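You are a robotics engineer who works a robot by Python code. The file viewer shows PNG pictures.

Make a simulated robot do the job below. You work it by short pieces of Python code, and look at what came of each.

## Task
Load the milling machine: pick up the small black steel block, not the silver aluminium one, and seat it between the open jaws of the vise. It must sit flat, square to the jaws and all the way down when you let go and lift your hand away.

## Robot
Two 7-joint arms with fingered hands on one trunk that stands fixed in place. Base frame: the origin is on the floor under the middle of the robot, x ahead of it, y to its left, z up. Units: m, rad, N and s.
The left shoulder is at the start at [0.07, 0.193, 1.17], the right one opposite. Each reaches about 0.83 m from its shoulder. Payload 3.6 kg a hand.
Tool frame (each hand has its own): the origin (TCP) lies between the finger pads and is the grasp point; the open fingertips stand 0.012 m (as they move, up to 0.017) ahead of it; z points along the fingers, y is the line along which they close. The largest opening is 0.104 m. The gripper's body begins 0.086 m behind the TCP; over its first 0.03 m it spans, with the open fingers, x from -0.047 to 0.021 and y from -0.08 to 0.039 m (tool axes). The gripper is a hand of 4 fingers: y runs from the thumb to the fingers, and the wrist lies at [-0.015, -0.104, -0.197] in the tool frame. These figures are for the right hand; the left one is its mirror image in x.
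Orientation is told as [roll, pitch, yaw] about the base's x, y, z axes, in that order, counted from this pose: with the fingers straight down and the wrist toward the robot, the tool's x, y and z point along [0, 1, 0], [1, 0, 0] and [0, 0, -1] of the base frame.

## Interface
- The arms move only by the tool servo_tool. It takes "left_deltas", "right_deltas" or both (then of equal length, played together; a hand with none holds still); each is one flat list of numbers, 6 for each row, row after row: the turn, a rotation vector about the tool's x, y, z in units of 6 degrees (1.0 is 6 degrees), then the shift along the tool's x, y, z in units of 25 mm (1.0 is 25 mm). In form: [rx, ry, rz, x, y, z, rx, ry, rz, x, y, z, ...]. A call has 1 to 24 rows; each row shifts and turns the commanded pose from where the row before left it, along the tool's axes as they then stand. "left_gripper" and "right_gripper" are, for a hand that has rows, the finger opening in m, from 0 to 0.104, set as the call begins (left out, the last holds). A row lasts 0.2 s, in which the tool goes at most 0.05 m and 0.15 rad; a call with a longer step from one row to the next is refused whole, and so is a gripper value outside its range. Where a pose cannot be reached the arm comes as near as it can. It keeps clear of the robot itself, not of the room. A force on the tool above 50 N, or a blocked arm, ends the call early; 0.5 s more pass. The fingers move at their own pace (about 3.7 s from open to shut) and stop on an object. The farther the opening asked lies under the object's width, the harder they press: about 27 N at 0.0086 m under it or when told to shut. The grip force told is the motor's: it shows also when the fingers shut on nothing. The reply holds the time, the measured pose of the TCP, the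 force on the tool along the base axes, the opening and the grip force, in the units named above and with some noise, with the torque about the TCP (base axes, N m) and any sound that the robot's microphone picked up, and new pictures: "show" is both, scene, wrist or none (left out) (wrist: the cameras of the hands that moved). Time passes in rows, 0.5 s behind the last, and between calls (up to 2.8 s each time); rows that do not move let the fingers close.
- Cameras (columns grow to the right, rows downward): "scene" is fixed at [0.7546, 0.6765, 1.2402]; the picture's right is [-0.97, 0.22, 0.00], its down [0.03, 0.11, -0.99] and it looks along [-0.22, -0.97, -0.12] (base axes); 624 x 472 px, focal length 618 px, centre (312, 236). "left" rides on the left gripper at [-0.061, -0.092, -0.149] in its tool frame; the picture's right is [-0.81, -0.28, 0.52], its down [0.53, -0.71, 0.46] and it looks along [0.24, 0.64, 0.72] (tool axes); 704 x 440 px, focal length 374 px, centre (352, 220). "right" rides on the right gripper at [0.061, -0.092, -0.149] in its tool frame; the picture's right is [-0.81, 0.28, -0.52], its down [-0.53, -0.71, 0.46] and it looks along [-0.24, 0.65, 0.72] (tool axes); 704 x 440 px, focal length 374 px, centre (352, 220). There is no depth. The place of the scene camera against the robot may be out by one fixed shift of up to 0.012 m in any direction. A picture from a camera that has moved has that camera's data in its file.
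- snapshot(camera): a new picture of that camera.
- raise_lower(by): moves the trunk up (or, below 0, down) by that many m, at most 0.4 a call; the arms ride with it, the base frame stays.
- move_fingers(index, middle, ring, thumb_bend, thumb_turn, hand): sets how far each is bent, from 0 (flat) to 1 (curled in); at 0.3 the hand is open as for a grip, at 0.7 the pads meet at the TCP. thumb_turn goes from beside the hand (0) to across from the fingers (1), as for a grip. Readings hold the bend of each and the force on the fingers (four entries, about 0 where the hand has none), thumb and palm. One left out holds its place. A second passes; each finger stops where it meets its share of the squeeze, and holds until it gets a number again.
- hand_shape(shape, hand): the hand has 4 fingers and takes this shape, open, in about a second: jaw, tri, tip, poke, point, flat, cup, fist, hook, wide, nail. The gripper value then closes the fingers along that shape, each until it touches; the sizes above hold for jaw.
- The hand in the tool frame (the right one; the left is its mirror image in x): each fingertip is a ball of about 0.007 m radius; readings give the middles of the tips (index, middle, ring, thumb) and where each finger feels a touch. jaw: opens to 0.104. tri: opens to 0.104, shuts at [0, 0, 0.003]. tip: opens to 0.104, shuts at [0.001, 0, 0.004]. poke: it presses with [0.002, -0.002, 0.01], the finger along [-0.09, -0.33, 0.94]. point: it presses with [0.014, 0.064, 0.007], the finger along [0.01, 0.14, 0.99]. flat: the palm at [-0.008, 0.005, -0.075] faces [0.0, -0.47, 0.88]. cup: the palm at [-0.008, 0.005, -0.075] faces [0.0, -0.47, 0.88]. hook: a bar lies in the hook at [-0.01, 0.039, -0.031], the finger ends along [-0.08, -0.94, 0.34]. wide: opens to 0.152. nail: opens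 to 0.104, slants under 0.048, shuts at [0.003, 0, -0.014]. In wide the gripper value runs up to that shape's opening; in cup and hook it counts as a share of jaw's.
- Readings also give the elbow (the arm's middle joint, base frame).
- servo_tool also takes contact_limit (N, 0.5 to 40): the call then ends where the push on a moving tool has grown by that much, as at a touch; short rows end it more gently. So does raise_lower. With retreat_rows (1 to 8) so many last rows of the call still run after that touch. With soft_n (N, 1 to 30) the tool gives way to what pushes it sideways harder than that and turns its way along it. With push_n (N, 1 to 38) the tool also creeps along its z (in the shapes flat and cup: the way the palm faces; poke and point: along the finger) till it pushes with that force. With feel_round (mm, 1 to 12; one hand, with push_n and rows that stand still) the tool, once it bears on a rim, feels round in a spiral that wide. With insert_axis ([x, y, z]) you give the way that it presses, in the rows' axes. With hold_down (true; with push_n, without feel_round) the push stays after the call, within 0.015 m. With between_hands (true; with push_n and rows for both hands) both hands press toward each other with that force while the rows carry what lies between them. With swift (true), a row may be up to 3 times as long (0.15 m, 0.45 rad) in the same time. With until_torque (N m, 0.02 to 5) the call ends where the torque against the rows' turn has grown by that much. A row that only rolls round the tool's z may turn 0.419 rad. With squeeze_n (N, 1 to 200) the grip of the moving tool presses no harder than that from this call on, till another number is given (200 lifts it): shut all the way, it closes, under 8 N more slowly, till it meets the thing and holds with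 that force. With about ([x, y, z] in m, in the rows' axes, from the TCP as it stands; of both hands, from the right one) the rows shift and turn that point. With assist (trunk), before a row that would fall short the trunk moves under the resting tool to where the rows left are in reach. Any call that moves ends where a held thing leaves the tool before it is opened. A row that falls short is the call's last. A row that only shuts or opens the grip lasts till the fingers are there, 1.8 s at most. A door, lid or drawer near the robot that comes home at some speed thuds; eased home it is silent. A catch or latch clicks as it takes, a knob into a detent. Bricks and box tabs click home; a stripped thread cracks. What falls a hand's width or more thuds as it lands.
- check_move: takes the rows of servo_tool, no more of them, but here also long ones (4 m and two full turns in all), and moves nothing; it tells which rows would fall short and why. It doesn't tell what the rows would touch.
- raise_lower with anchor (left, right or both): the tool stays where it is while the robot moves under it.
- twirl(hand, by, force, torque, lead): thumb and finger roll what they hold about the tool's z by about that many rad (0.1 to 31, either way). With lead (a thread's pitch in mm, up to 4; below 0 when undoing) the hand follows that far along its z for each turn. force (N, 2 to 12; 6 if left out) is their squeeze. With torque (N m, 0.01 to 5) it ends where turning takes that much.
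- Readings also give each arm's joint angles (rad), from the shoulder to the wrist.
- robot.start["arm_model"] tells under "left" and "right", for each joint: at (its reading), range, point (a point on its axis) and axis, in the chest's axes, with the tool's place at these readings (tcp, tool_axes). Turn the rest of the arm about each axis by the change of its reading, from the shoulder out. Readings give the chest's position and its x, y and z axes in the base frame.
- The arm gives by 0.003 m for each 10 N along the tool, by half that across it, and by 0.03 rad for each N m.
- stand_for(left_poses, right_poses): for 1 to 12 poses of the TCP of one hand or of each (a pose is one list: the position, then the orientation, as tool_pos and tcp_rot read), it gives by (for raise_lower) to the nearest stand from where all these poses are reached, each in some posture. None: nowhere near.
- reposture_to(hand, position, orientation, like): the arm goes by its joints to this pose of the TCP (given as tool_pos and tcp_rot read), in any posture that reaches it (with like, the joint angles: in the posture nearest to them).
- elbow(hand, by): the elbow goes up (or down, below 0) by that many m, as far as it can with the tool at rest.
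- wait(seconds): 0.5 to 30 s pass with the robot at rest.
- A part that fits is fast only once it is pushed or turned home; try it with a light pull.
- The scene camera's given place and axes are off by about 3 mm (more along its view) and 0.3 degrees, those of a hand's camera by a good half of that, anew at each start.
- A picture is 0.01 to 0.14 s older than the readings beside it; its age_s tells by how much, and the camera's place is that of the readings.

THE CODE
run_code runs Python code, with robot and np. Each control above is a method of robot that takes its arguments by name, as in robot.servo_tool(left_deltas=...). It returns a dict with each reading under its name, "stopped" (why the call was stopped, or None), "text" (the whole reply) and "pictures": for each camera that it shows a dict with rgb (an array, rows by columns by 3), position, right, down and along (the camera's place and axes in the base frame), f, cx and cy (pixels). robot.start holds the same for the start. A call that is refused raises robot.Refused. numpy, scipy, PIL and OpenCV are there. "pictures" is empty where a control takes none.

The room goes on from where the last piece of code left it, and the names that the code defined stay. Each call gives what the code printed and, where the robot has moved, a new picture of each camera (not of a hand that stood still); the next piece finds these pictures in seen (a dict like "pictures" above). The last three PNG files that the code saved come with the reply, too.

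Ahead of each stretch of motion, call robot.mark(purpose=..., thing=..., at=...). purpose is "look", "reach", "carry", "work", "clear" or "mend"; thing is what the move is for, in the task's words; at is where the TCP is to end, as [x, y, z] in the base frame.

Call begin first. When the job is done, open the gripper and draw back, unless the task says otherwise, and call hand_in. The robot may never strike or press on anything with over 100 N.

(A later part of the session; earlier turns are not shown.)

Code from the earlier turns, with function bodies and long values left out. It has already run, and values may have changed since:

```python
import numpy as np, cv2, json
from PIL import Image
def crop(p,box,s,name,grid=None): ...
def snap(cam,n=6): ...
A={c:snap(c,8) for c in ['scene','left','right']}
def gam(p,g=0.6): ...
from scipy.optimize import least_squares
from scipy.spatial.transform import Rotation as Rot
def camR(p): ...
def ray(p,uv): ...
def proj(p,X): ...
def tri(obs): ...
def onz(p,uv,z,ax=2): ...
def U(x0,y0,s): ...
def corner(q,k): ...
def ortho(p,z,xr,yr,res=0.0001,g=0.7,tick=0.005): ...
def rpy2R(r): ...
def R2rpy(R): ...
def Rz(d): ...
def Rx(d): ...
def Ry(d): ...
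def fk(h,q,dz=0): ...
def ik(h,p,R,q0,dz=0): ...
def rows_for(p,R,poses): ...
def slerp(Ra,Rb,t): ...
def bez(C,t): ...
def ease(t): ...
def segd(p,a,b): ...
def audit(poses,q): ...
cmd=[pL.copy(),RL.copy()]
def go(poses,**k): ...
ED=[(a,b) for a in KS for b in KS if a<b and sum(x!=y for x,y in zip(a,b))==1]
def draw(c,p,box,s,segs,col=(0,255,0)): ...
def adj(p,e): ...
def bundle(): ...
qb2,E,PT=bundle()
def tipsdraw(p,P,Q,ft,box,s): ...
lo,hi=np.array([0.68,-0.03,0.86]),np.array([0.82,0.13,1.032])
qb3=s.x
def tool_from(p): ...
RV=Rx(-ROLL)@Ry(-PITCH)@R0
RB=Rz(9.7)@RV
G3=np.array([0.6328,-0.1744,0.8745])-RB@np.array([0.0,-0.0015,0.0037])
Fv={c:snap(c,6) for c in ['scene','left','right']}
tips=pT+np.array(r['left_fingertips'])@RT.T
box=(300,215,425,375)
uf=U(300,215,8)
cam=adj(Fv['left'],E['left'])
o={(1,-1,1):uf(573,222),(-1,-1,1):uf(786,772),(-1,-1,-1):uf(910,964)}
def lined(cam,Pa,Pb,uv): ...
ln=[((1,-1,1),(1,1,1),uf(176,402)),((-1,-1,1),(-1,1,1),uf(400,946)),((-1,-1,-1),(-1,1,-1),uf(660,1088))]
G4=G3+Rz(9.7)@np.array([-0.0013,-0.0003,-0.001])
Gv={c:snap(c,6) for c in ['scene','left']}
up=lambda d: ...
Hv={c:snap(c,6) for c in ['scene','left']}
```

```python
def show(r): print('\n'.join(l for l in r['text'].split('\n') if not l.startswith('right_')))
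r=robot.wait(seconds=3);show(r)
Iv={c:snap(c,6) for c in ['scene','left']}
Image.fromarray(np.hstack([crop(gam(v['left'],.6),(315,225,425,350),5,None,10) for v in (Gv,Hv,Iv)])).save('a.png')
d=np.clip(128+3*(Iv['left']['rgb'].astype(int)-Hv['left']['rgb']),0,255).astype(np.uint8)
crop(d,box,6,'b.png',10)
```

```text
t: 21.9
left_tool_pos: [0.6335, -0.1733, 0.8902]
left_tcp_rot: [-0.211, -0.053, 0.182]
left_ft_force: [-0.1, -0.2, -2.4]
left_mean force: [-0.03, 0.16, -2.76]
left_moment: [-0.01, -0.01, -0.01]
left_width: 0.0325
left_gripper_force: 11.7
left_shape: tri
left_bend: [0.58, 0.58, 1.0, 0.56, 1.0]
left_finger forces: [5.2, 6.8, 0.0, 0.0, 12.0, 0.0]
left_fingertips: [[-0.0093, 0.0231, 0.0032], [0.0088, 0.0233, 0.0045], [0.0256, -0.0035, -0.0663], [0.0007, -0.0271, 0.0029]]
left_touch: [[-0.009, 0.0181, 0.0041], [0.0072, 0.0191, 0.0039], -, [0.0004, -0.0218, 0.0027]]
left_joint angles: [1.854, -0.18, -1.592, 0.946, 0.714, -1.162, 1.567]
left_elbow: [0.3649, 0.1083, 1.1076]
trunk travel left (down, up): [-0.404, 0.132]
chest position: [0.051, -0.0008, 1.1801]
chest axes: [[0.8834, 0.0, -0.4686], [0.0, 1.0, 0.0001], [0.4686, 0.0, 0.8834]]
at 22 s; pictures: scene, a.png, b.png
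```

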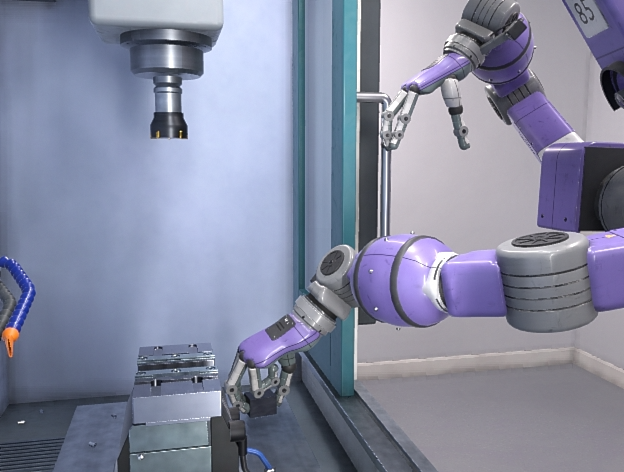

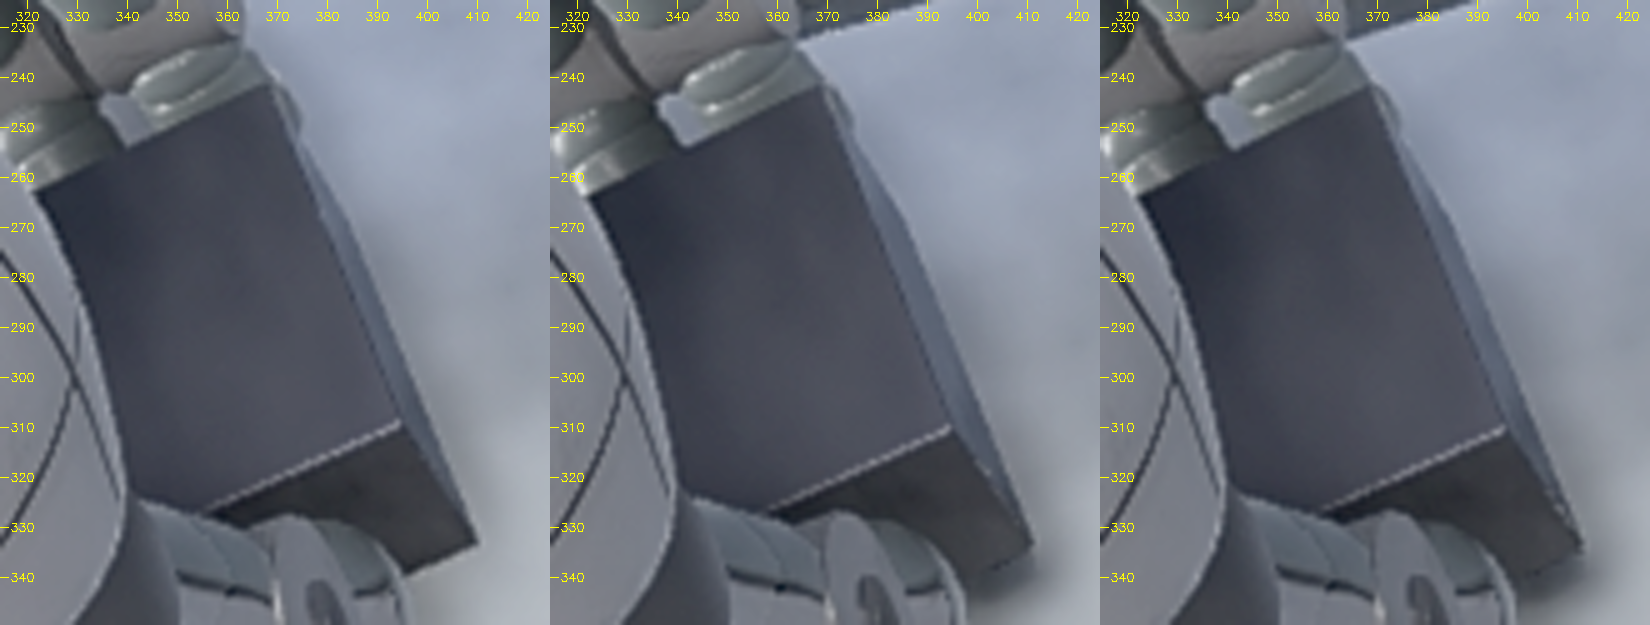

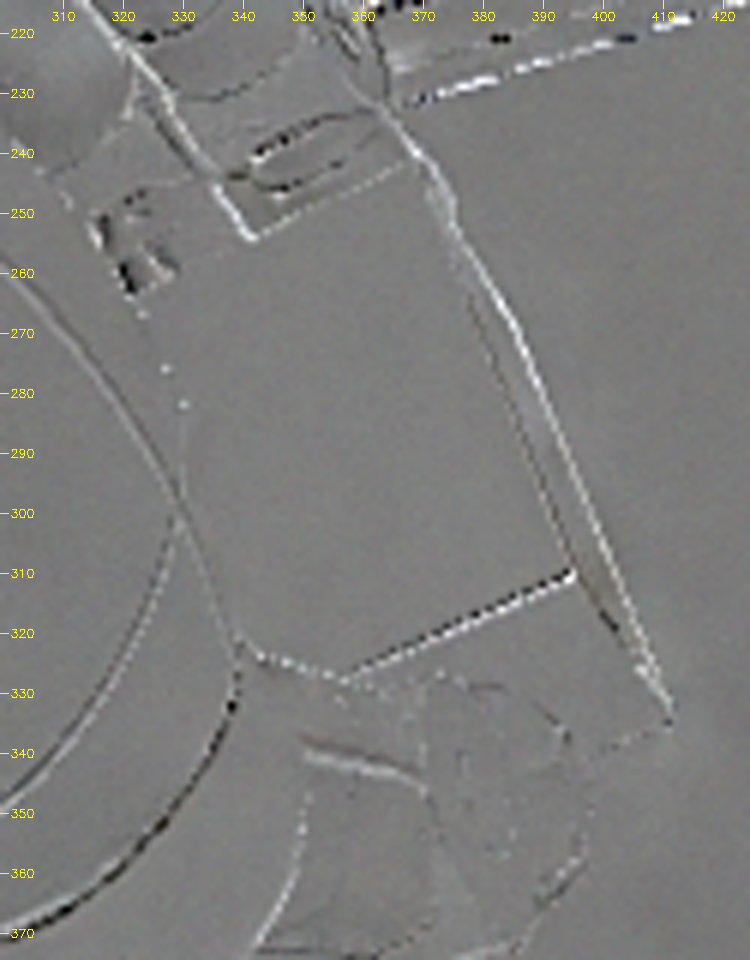

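```python
H=np.array([0.751,0.0505,1.055]);N=22
p0,Q0=cmd[0].copy(),cmd[1].copy()
path4=[(bez([p0,p0+[0.003,0.005,0.08],[0.635,-0.07,1.10],[0.735,0.05,1.125],H],ease(i/N)),slerp(Q0,RV,ease(min(1,i/(N-3))))) for i in range(1,N+1)]
cl=[round(float(np.linalg.norm(np.maximum(0,np.maximum(lo-P,P-hi)))),3) for P,Q in path4];print(cl)
t=robot.check_move(left_deltas=rows_for(p0,Q0,path4))['text'];print(t)
assert 'every row' in t and min(cl[:-3])>0.038
robot.mark(purpose='carry',thing='small black steel block',at=[0.751,0.0505,1.0405])
r=go(path4)
Jv={c:snap(c,6) for c in ['scene','left','right']}
crop(gam(Jv['left'],.7),(290,200,480,410),6,'a.png',10)
crop(gam(Jv['scene'],.7),(125,310,235,400),10,'b.png',5)
crop(gam(Jv['right'],.7),(145,0,245,75),12,'c.png',5)
```

```text
[0.151, 0.148, 0.145, 0.139, 0.131, 0.121, 0.108, 0.093, 0.076, 0.057, 0.044, 0.041, 0.047, 0.054, 0.057, 0.057, 0.055, 0.05, 0.044, 0.037, 0.03, 0.023]
every row is in reach
left fingertips at the last pose, as now bent (base frame): [[0.775, 0.041, 1.055], [0.775, 0.059, 1.051], [0.744, 0.089, 1.114], [0.725, 0.05, 1.051]]
t: 26.7
left_tool_pos: [0.7533, 0.0503, 1.056]
left_tcp_rot: [-0.206, -0.054, 0.014]
left_ft_force: [0.0, -0.5, -2.4]
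left_moment: [0.01, 0.02, -0.02]
left_width: 0.0334
left_gripper_force: 12.4
left_shape: tri
left_bend: [0.58, 0.58, 1.0, 0.56, 1.0]
left_finger forces: [6.3, 6.6, 0.1, 0.0, 12.8, 0.0]
left_fingertips: [[-0.0093, 0.0231, 0.0032], [0.0088, 0.0233, 0.0045], [0.0256, -0.0035, -0.0663], [0.0007, -0.0271, 0.0029]]
left_touch: [[-0.0095, 0.0177, 0.0031], [0.0088, 0.0182, 0.0039], -, [-0.0006, -0.0217, 0.0028]]
left_joint angles: [2.075, 0.202, -1.281, 0.771, 1.134, -1.094, 0.66]
left_elbow: [0.3806, 0.2279, 1.1845]
left joints allow a turn about the tool's z of: [0.524, -0.524]
trunk travel left (down, up): [-0.404, 0.132]
chest position: [0.0512, -0.0006, 1.1799]
chest axes: [[0.8832, -0.0001, -0.4689], [0.0, 1.0, -0.0001], [0.4689, 0.0001, 0.8832]]
stopped None poserr [ 0.0023 -0.0002  0.001 ] roterr deg [ 0.2147 -0.1569  0.1891]
at 27 s; pictures: scene, left, a.png, b.png, c.png
```

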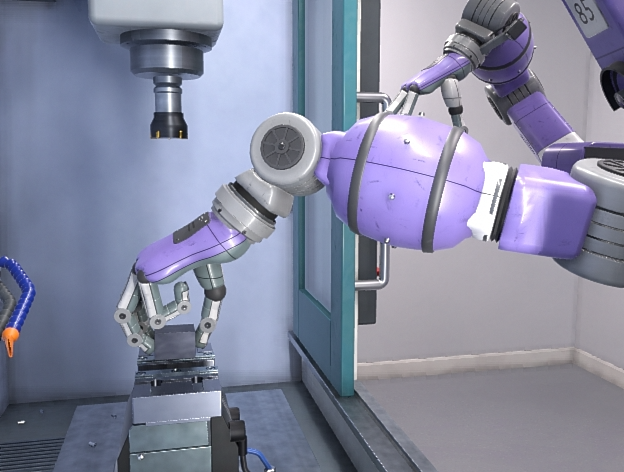

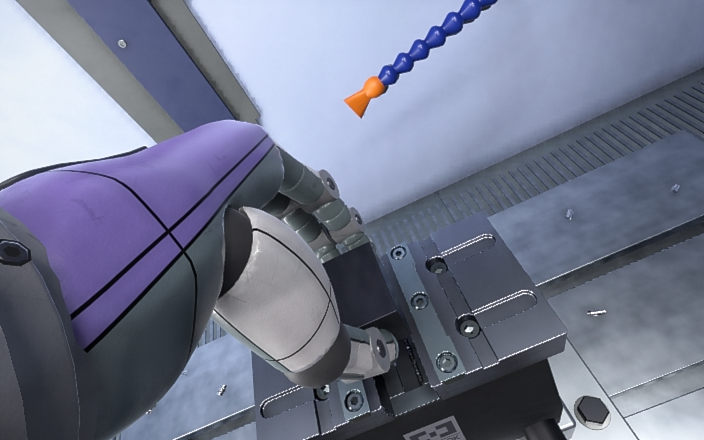

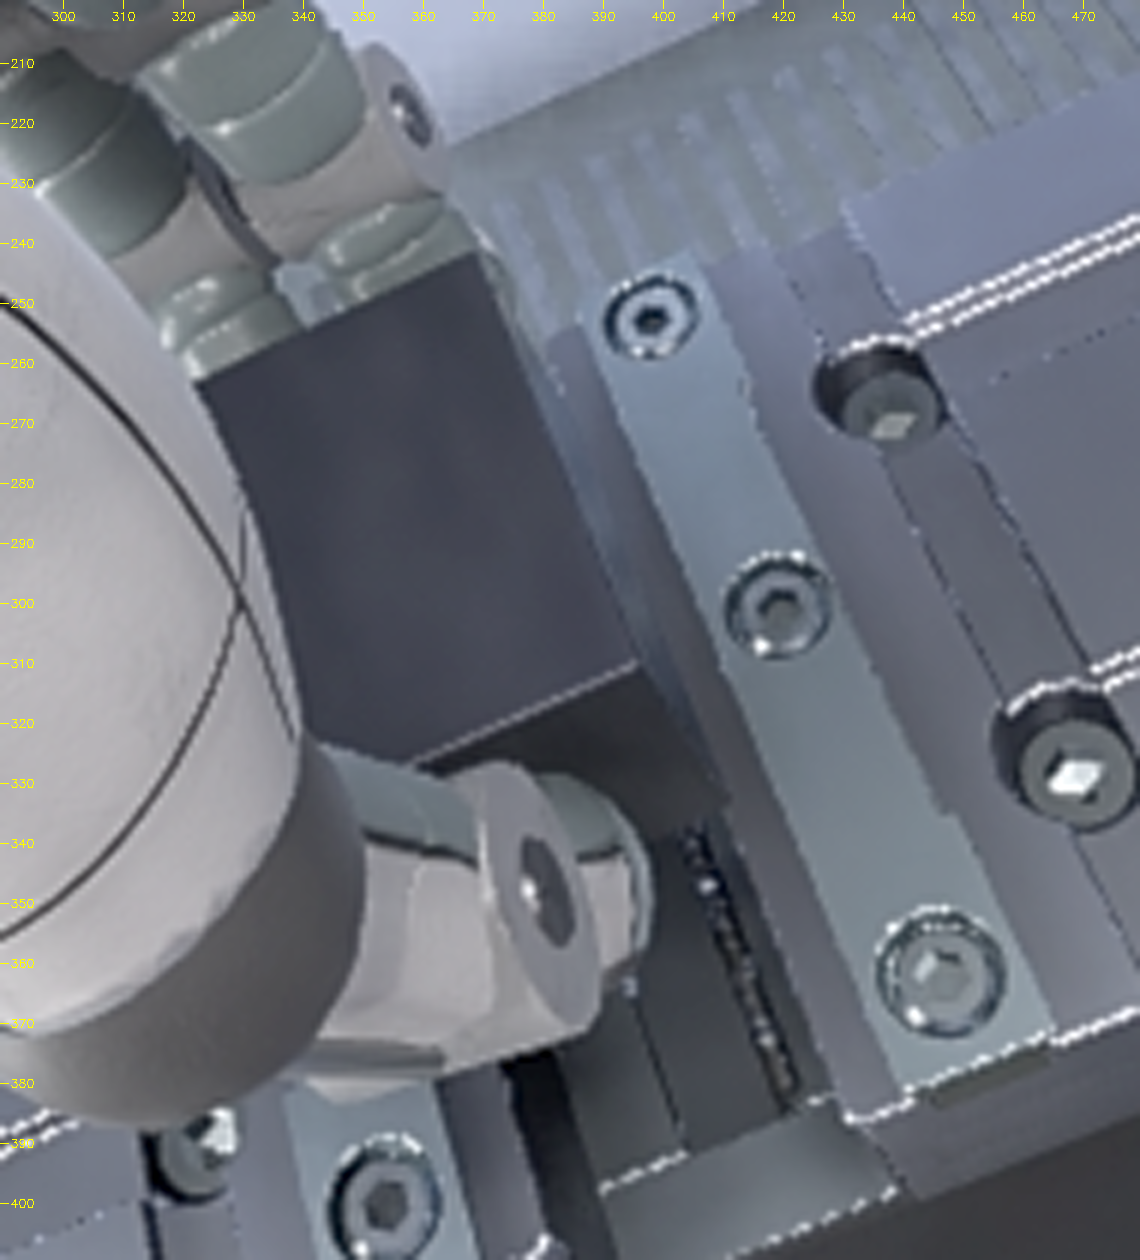

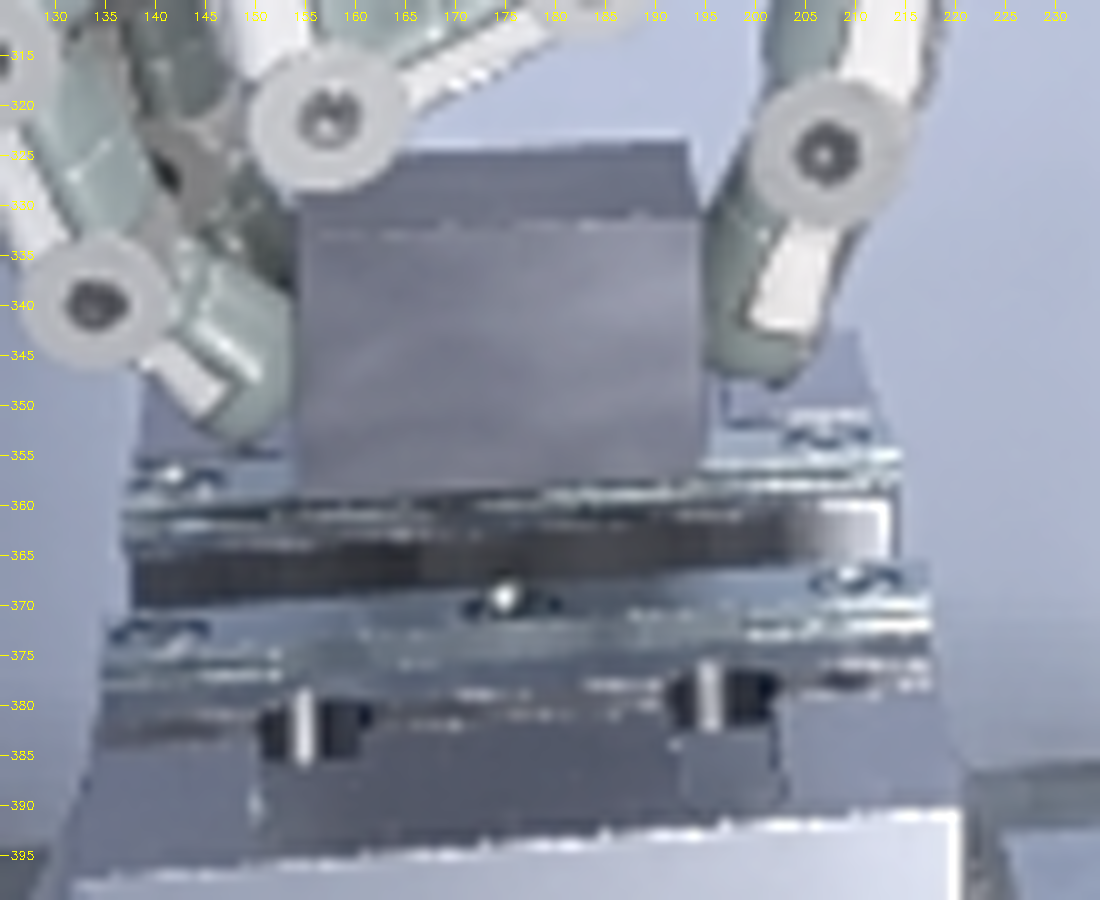

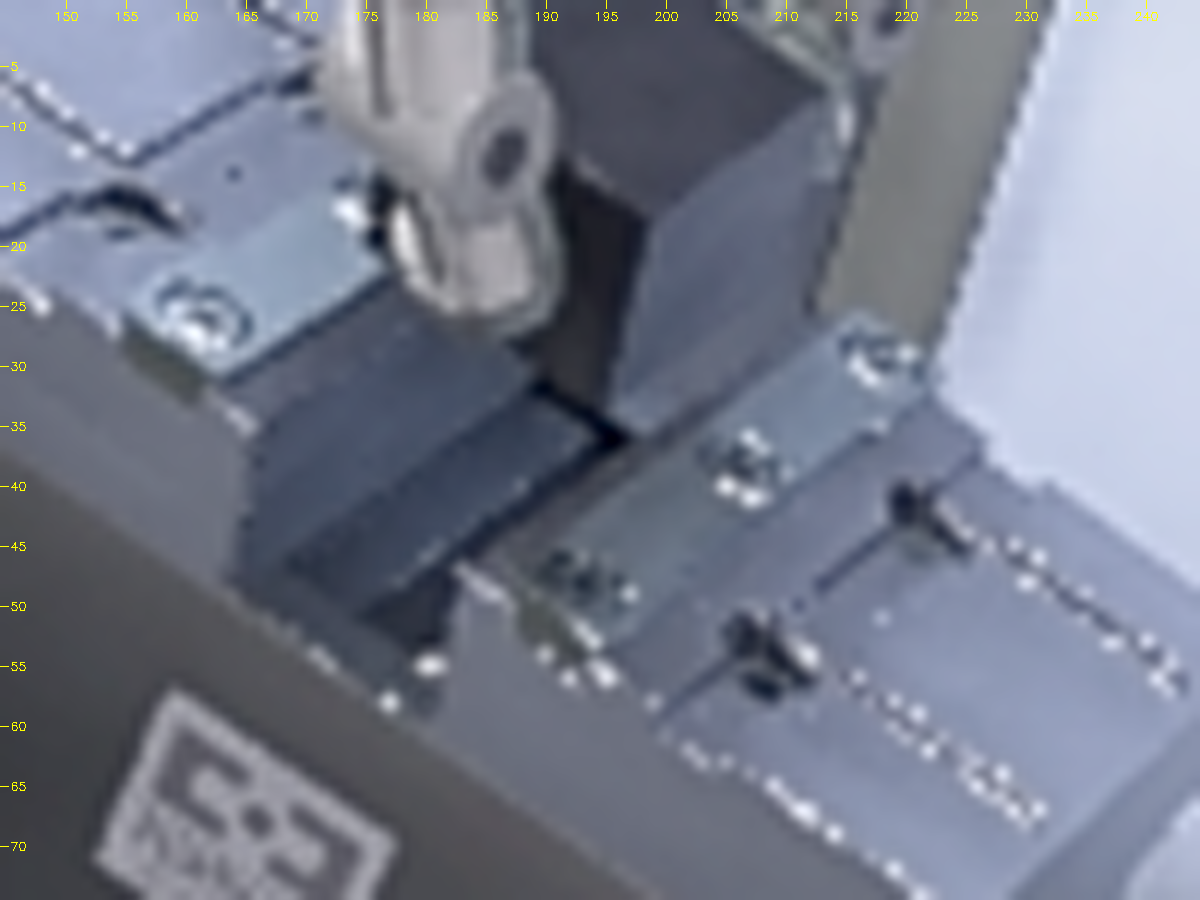

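```python
ua,us,ur=U(290,200,6),U(125,310,10),U(145,0,12)
SC={'sR_far':[0.7848,0.0263,1.0302],'sR_mid':[0.751,0.0263,1.0302],'sR_near':[0.7172,0.0263,1.0302],'sL_near':[0.7172,0.0738,1.0302],'sL_mid':[0.751,0.0738,1.0302],'sL_far':[0.7848,0.0738,1.0302]}
def calib(p,o,e0,sig):
    f=lambda e:np.r_[(e-e0)/sig,np.ravel([proj(adj(p,e),np.array(SC[k]))-uv for k,uv in o.items()])/0.4]
    s=least_squares(f,e0,x_scale=0.001);print('calib',s.x,s.fun.round(1));return adj(p,s.x)
sg=np.array([.0015]*3+[.003]*3)
camL=calib(Jv['left'],{'sR_far':ua(651,317),'sR_mid':ua(778,606),'sR_near':ua(941,973),'sL_near':ua(385,1201)},E['left'],sg)
camS=adj(A['scene'],E['scene'])
camRr=calib(A['right'],{'sL_near':ur(203,317),'sR_far':ur(880,354),'sR_mid':ur(741,466),'sR_near':ur(585,585)},E['right'],sg)
DIM=np.array([0.0397,0.030,0.027])
def c6(x,k): return x[:3]+Rot.from_rotvec(x[3:6]).apply(np.array(k)*DIM/2)
def fit6(pts,lns):
    f=lambda x:np.r_[np.ravel([proj(c,c6(x,k))-uv for c,k,uv in pts]),[lined(c,c6(x,a),c6(x,b),uv) for c,a,b,uv in lns]]
    s=least_squares(f,[0.751,0.05,1.05,0,0,0],x_scale=0.001);print(s.x[:3],np.degrees(s.x[3:]),s.fun.round(1));return s.x
pts=[(camL,(1,-1,1),ua(476,251)),(camL,(-1,-1,1),ua(638,664)),(camL,(-1,-1,-1),ua(730,803)),
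(camS,(-1,-1,1),us(687,140)),(camS,(-1,1,1),us(699,213)),(camS,(1,1,1),us(294,237)),(camS,(1,1,-1),us(300,496)),(camS,(-1,1,-1),us(703,470)),
(camRr,(-1,-1,1),ur(648,218)),(camRr,(1,-1,1),ur(828,92)),(camRr,(-1,-1,-1),ur(604,425))]
lns=[(camL,(1,-1,1),(1,1,1),ua(196,382)),(camL,(-1,-1,1),(-1,1,1),ua(420,760))]
x6=fit6(pts,lns);_=fit6(pts[:-3],lns)
def ov(p,cam,box,s,x): return draw(crop(gam(p,.6),box,s,None,10),cam,box,s,[(c6(x,a),c6(x,b)) for a,b in ED])
Image.fromarray(ov(Jv['left'],camL,(310,225,440,355),8,x6)).save('a.png')
Image.fromarray(ov(Jv['right'],camRr,(145,0,245,75),10,x6)).save('b.png')
Image.fromarray(ortho(dict(camL,rgb=Jv['left']['rgb']),1.0302,(0.70,0.80),(0.01,0.095))).save('c.png')
print('ledge corner',onz(camL,ua(846,1122),0.711,0),'insert corner',onz(camL,ua(905,1090),0.711,0),onz(camL,ua(1050,1032),0.711,0),onz(camL,ua(1056,1043),0.711,0))
```

```text
calib [-0.0012 -0.0012  0.      0.0015  0.0004  0.0007] [-1.  -0.3 -0.9 -0.1 -0.4  0.   0.   0.   0.3 -0.1 -0.  -0.4 -0.4  0.5]
calib [ 0.0009 -0.001  -0.0004  0.0013  0.0037  0.0013] [ 0.  -0.1  0.1 -0.3 -0.1  0.3  0.2 -0.7 -0.2  1.1 -0.4  0.1  0.4 -0.4]
[0.7515 0.051  1.0532] [-0.1345 -0.6373  0.4785] [ 0.   0.   0.2 -0.1  0.2  0.1 -0.1 -0.3  0.2  0.  -0.2 -0.2 -0.2  0.3  0.1  0.4  0.   0.  -0.  -0.2 -0.5 -0.9 -0.   0.1]
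[0.7515 0.051  1.0533] [-0.0832 -0.6058  0.4581] [-0.   0.   0.1 -0.1  0.   0.2 -0.1 -0.3  0.2 -0.1 -0.2 -0.3 -0.2  0.3  0.1  0.4 -0.1  0.1]
ledge corner [0.711  0.0377 1.0262] insert corner [0.711  0.0325 1.0279] [0.711  0.0207 1.0276] [0.711  0.0206 1.0247]
at 27 s; pictures: a.png, b.png, c.png
```

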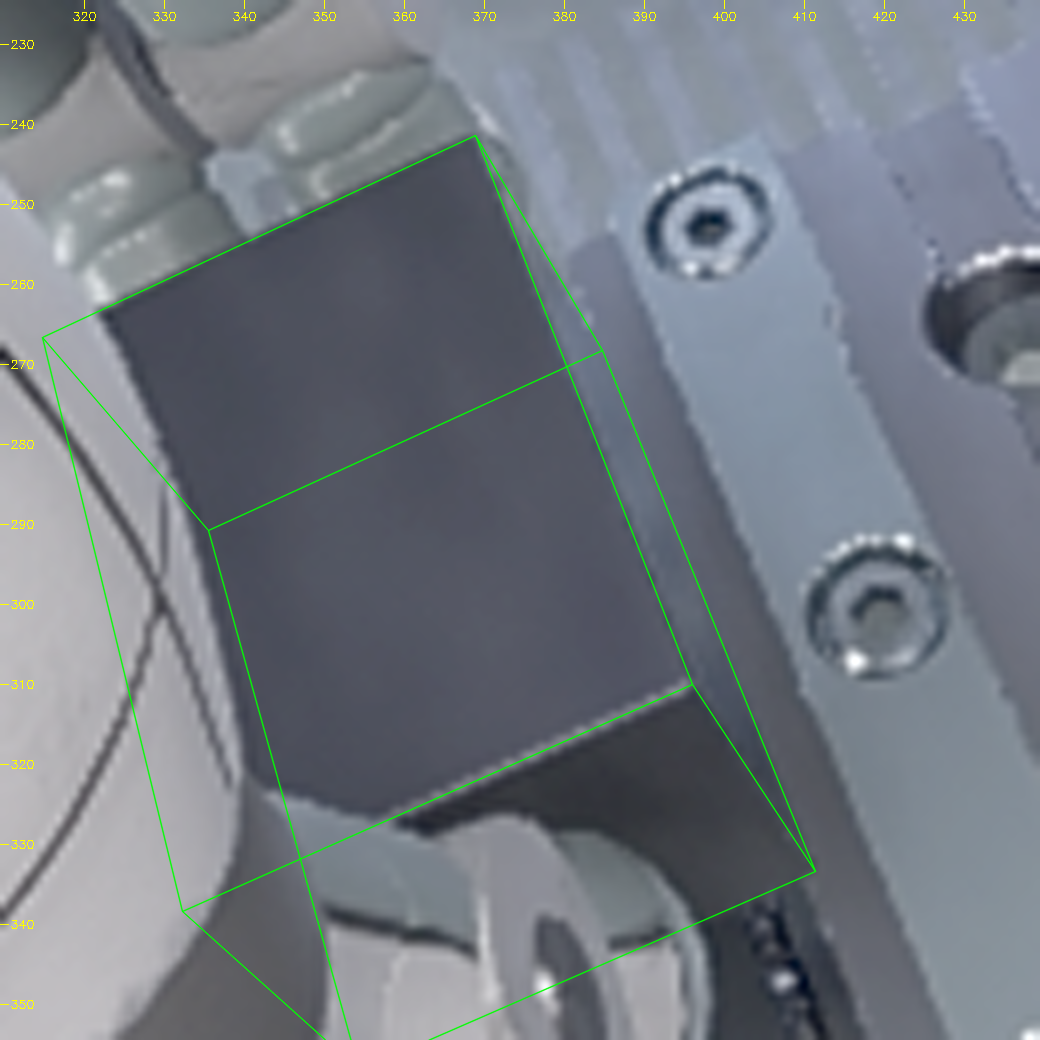

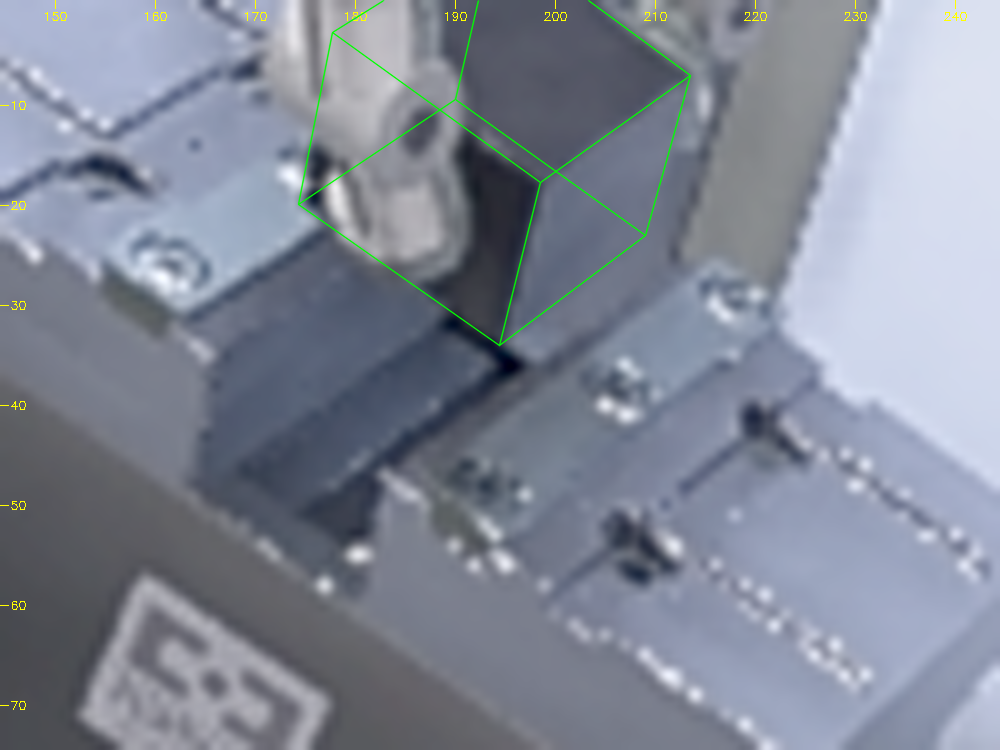

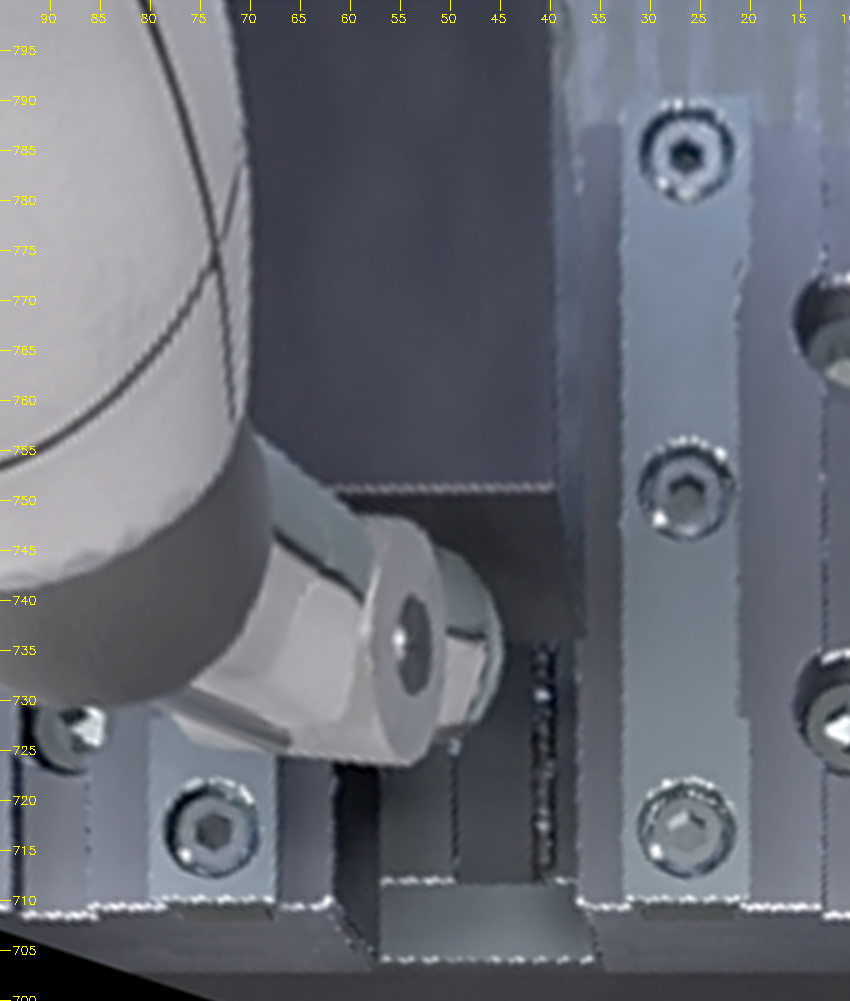

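```python
p0,Q0=cmd[0].copy(),cmd[1].copy()
Q1=Rot.from_rotvec(-x6[3:]).as_matrix()@Q0
dxy=np.array([0.751-x6[0],0.05005-x6[1],0])
zs=[2.5,5.5,8.2,10,11.1,11.8,12.4,13,13.6,14.2,14.8,15.4]
path5=[(p0+dxy*min(1,(i+1)/2)-[0,0,z/1000],slerp(Q0,Q1,min(1,(i+1)/2))) for i,z in enumerate(zs)]
robot.mark(purpose='carry',thing='small black steel block',at=(p0+dxy-[0,0,0.013]).tolist())
r=go(path5,contact_limit=4)
Kv={c:snap(c,6) for c in ['scene','left','right']}
crop(gam(Kv['left'],.7),(290,200,480,410),6,'a.png',10)
crop(gam(Kv['scene'],.7),(125,310,235,400),10,'b.png',5)
crop(gam(Kv['right'],.7),(145,0,245,75),12,'c.png',5)
```

```text
t: 29.3
left_tool_pos: [0.751, 0.05, 1.0413]
left_tcp_rot: [-0.207, -0.042, 0.0]
left_ft_force: [-0.3, 0.1, 0.3]
left_moment: [0.01, -0.01, -0.02]
left_width: 0.0334
left_gripper_force: 12.6
left_shape: tri
left_bend: [0.58, 0.58, 1.0, 0.56, 1.0]
left_finger forces: [6.2, 6.4, 0.0, 0.0, 13.4, 0.1]
left_fingertips: [[-0.0093, 0.0231, 0.0032], [0.0088, 0.0233, 0.0045], [0.0256, -0.0035, -0.0663], [0.0007, -0.0271, 0.0029]]
left_touch: [[-0.0089, 0.0187, 0.0049], [0.0096, 0.0181, 0.0045], -, [0.0008, -0.0222, 0.0033]]
left_joint angles: [2.053, 0.202, -1.278, 0.768, 1.138, -1.084, 0.642]
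left_elbow: [0.3793, 0.2266, 1.1757]
left joints allow a turn about the tool's z of: [0.524, -0.524]
trunk travel left (down, up): [-0.404, 0.132]
chest position: [0.0509, -0.0007, 1.18]
chest axes: [[0.8834, 0.0, -0.4686], [0.0, 1.0, 0.0], [0.4686, 0.0, 0.8834]]
stopped None poserr [0.0005 0.0004 0.0017] roterr deg [ 0.017  -0.1084 -0.1387]
at 29 s; pictures: scene, left, a.png, b.png, c.png
```

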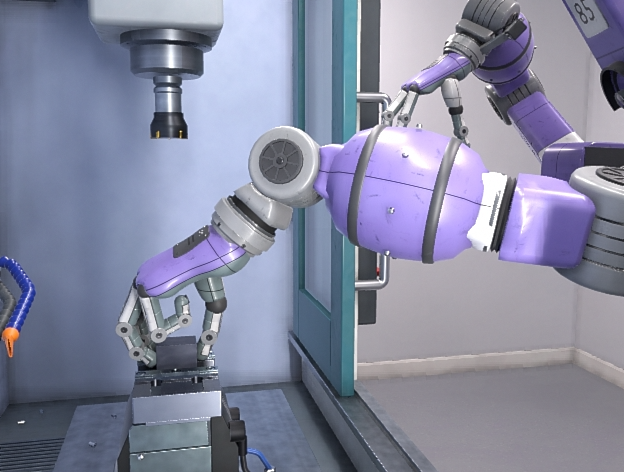

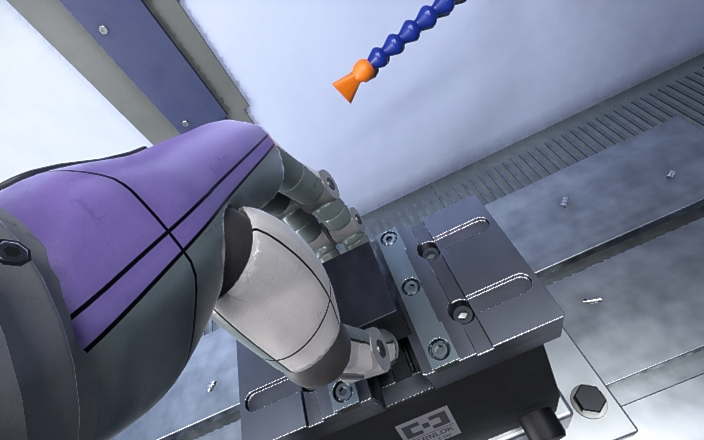

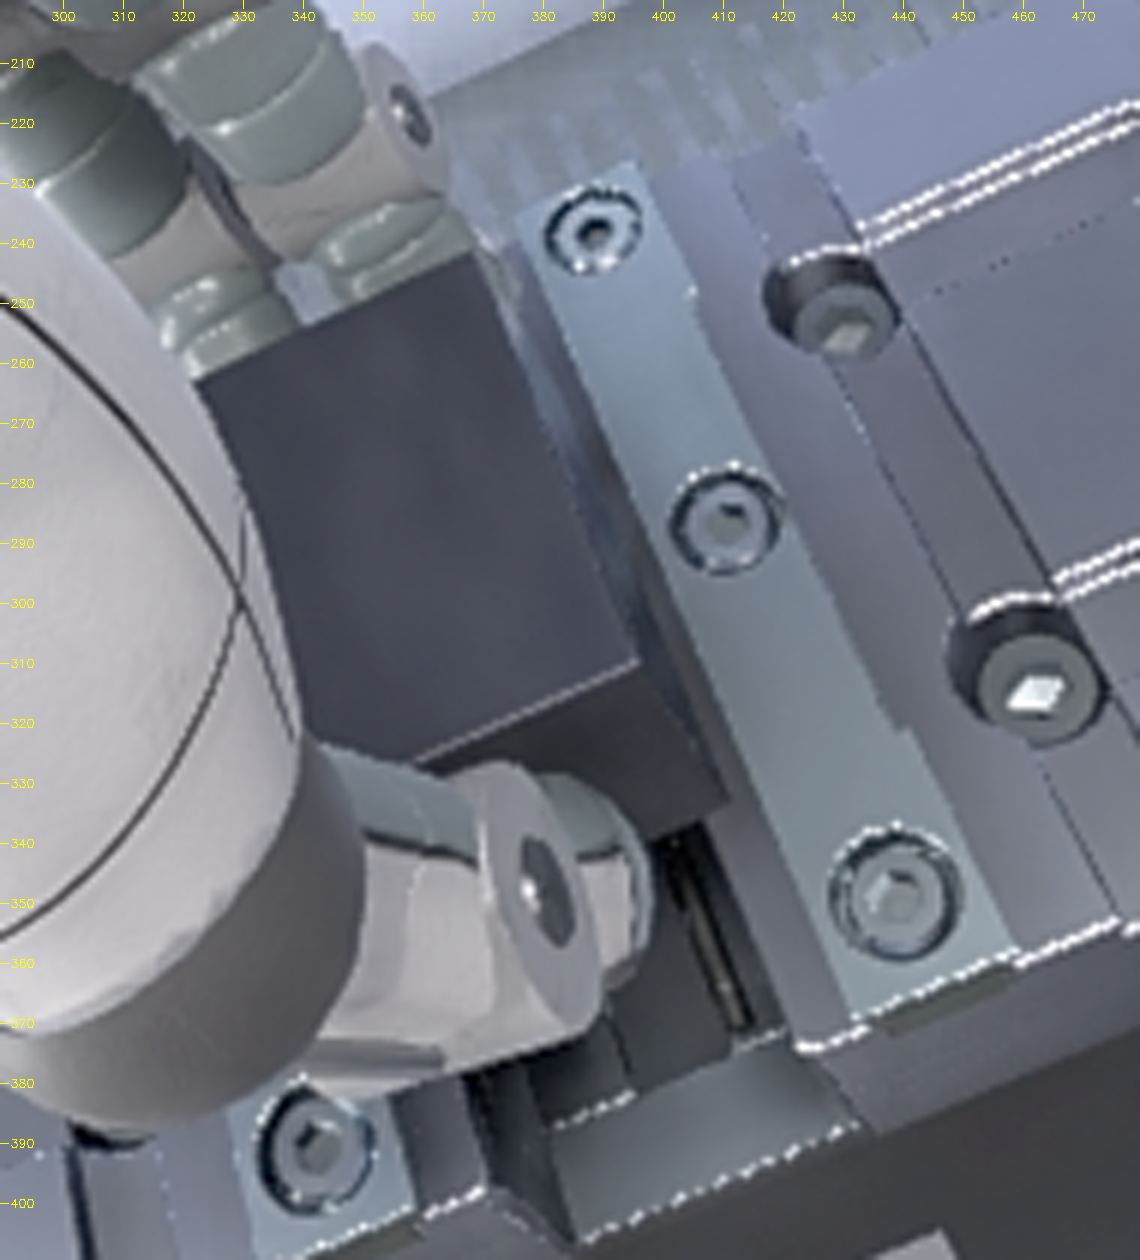

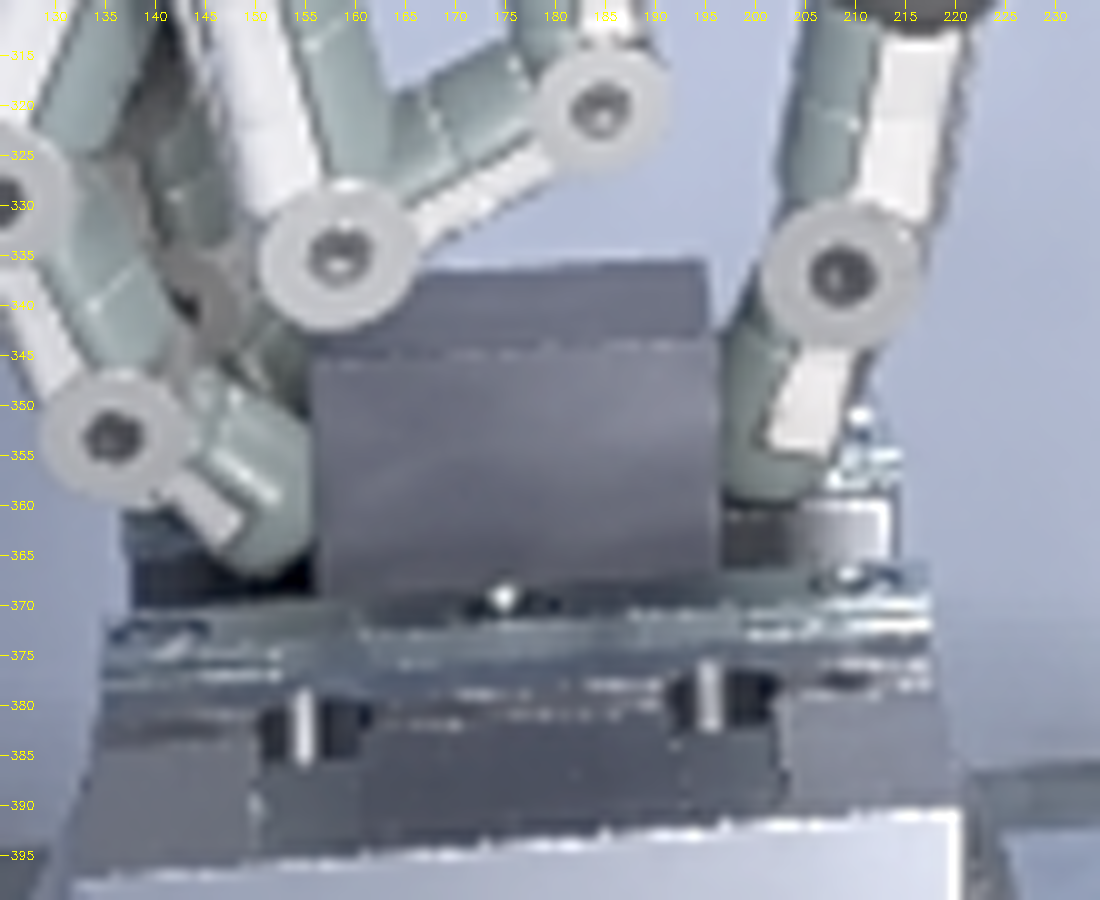

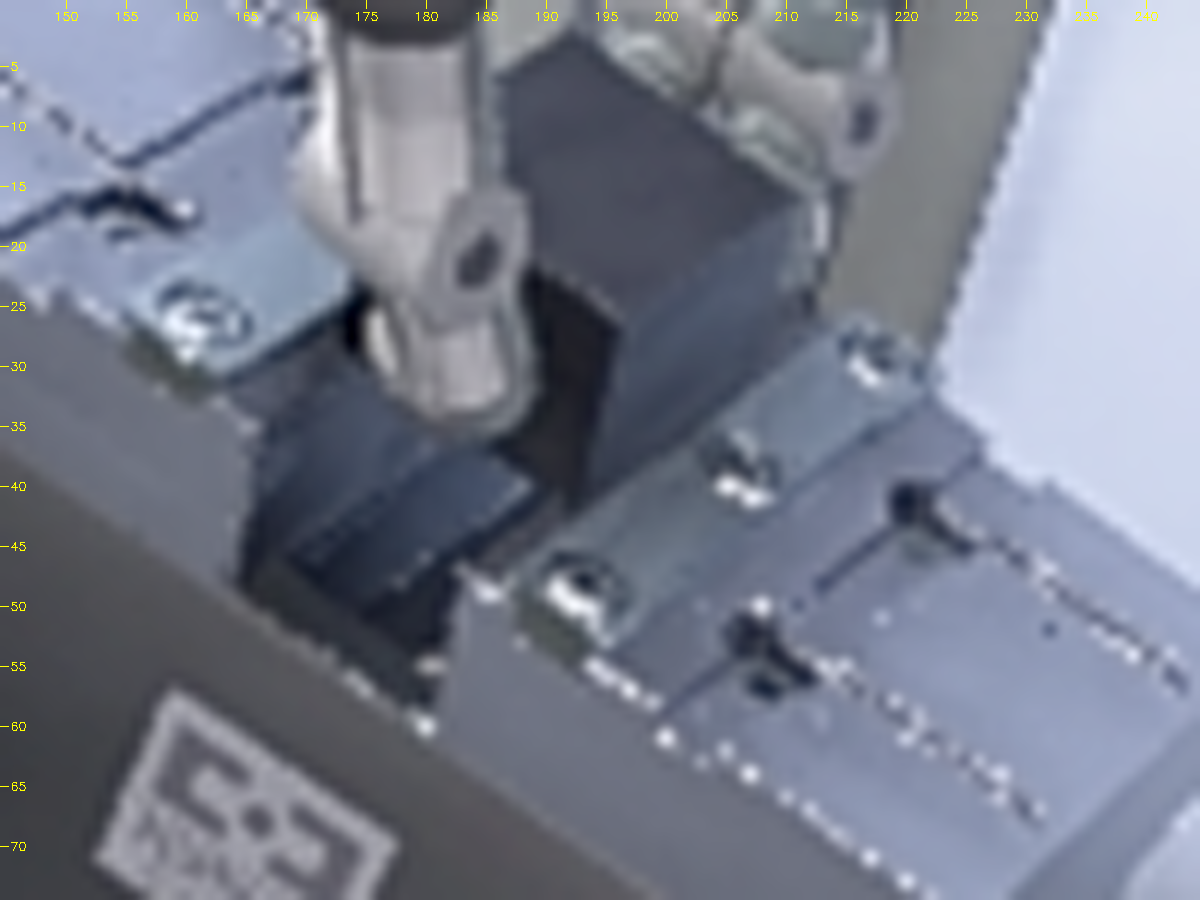

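```python
camL=calib(Kv['left'],{'sR_far':ua(595,231),'sR_mid':ua(727,521),'sR_near':ua(896,895),'sL_near':ua(316,1150)},E['left'],sg)
pts=[(camL,(1,-1,1),ua(472,250)),(camL,(-1,-1,1),ua(640,662)),(camL,(-1,-1,-1),ua(729,800)),
(camS,(-1,-1,1),us(705,258)),(camS,(-1,1,1),us(719,341)),(camS,(1,1,1),us(311,368)),
(camRr,(-1,-1,1),ur(620,322)),(camRr,(1,-1,1),ur(802,197)),(camRr,(1,1,1),ur(572,32))]
lns=[(camL,(1,-1,1),(1,1,1),ua(196,381)),(camL,(-1,-1,1),(-1,1,1),ua(420,758))]
x7=fit6(pts,lns)
Image.fromarray(ortho(dict(camL,rgb=Kv['left']['rgb']),x7[2]-0.0135,(0.70,0.80),(0.01,0.095),g=0.5)).save('c.png')
```

```text
calib [-0.0009 -0.001   0.0022  0.0022  0.0007  0.0021] [-0.8 -0.1  0.6  0.1 -0.3  0.5 -0.3 -0.1  0.   0.6  0.5  0.3 -0.4 -0.8]
[0.7503 0.0503 1.0398] [-0.2022 -0.1552  0.1315] [ 0.1  0.  -0.2 -0.1  0.3  0.2 -0.5 -0.1 -0.6 -0.2 -0.4 -0.3  0.1  0.1 -0.2 -0.1 -0.2 -0.4  0.   0.4]
at 29 s; pictures: c.png
```

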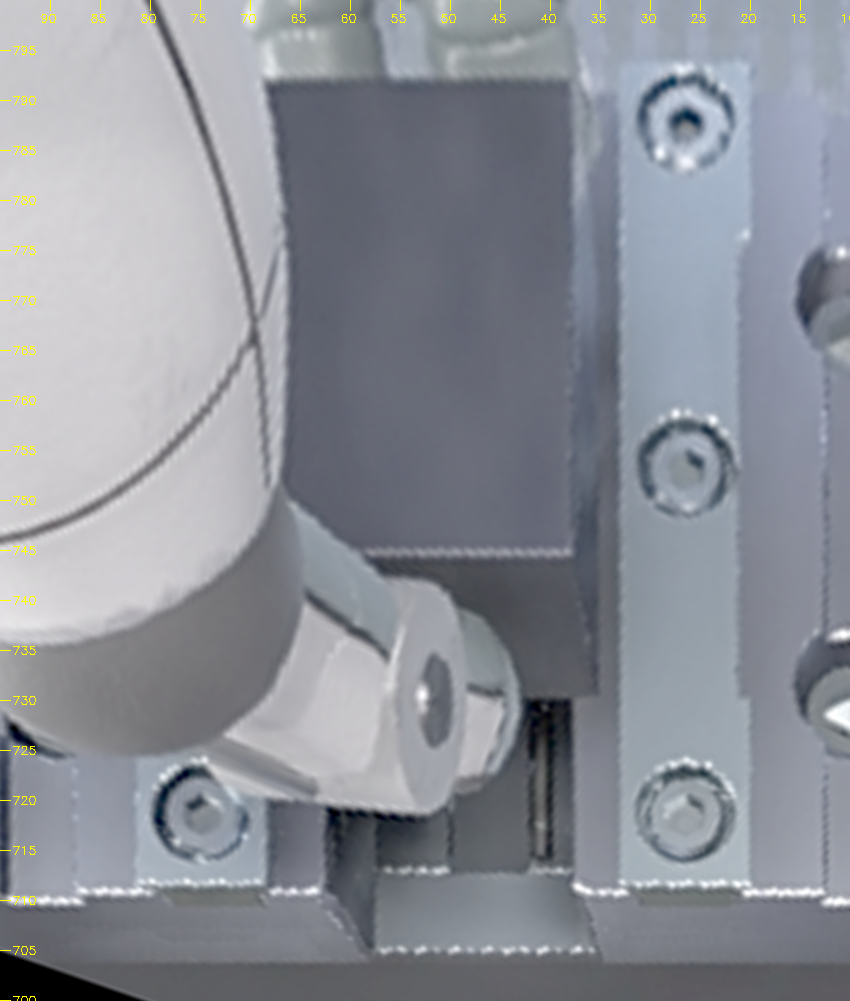

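```python
p0,Q0=cmd[0].copy(),cmd[1].copy()
END=np.array([0.56,0.12,1.17]);N=14
pu=p0+[0,0,0.035]
path6=[(p0+[0,0,0.005],Q0),(p0+[0,0,0.017],Q0),(pu,Q0)]+[(bez([pu,pu+[0,0,0.05],END+[0.08,-0.03,-0.02],END],np.sin(i/11*np.pi/2)*0.5+0.5*ease(i/11)),Q0) for i in range(1,12)]
t=robot.check_move(left_deltas=rows_for(p0,Q0,path6))['text'];print(t);assert 'every row' in t
robot.mark(purpose='clear',thing='small black steel block',at=END.tolist())
r=go([(p0,Q0)]*3,left_gripper=0.064)
Lv={c:snap(c,4) for c in ['scene','left']}
assert r['left_width']>0.05 and max(r['left_finger forces'])<0.6
r=go(path6)
Mv={c:snap(c,6) for c in ['scene','left','right']}
u=proj(Mv['left'],x7[:3]).astype(int);bx=(int(u[0]-60),int(u[1]-50),int(u[0]+60),int(u[1]+60));print(bx)
crop(gam(Mv['left'],.7),bx,9,'a.png',10)
crop(gam(Mv['scene'],.7),(125,310,235,400),10,'b.png',5)
crop(gam(Mv['right'],.7),(145,0,245,75),12,'c.png',5)
```

```text
every row is in reach
left fingertips at the last pose, as now bent (base frame): [[0.584, 0.11, 1.169], [0.584, 0.128, 1.166], [0.554, 0.158, 1.23], [0.534, 0.119, 1.166]]
t: 31.1
left_tool_pos: [0.75, 0.0497, 1.0402]
left_tcp_rot: [-0.207, -0.042, 0.0]
left_ft_force: [-0.5, -0.6, 0.1]
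left_mean force: [-0.02, 0.19, 0.44]
left_moment: [0.02, 0.0, 0.01]
left_width: 0.0643
left_gripper_force: 0.1
left_shape: tri
left_bend: [0.45, 0.45, 0.95, 0.45, 0.99]
left_finger forces: [0.1, 0.1, 0.0, 0.0, 0.0, 0.0]
left_fingertips: [[-0.0092, 0.0391, 0.0046], [0.0077, 0.0391, 0.0036], [0.025, -0.0068, -0.0562], [-0.0003, -0.0407, 0.0032]]
left_joint angles: [2.049, 0.201, -1.278, 0.766, 1.138, -1.082, 0.642]
left_elbow: [0.384, 0.2254, 1.1771]
left joints allow a turn about the tool's z of: [0.524, -0.524]
trunk travel left (down, up): [-0.404, 0.132]
chest position: [0.0509, -0.0007, 1.1799]
chest axes: [[0.8834, 0.0, -0.4686], [0.0, 1.0, 0.0], [0.4686, 0.0, 0.8834]]
stopped None poserr [-0.0005  0.0001  0.0006] roterr deg [ 0.017  -0.1084 -0.1387]
t: 34.3
left_tool_pos: [0.5606, 0.1191, 1.172]
left_tcp_rot: [-0.207, -0.044, 0.0]
left_ft_force: [0.0, 0.8, 1.0]
left_moment: [0.03, -0.01, -0.05]
left_width: 0.0643
left_gripper_force: 0.0
left_shape: tri
left_bend: [0.45, 0.45, 0.95, 0.45, 0.99]
left_finger forces: [0.0, 0.1, 0.1, 0.0, 0.0, 0.0]
left_fingertips: [[-0.0092, 0.0391, 0.0046], [0.0077, 0.0391, 0.0036], [0.025, -0.0068, -0.0562], [-0.0003, -0.0407, 0.0032]]
left_joint angles: [2.238, 0.766, -1.196, 1.785, 1.309, -1.513, 1.063]
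left_elbow: [0.3096, 0.3889, 1.2243]
left joints allow a turn about the tool's z of: [2.094, -2.094]
trunk travel left (down, up): [-0.404, 0.132]
chest position: [0.0508, -0.0007, 1.18]
chest axes: [[0.8834, 0.0, -0.4685], [0.0, 1.0, 0.0], [0.4685, 0.0, 0.8834]]
stopped None poserr [ 0.0006 -0.0009  0.002 ] roterr deg [ 0.0172 -0.223  -0.1387]
(349, 124, 469, 234)
at 34 s; pictures: scene, left, a.png, b.png, c.png
```

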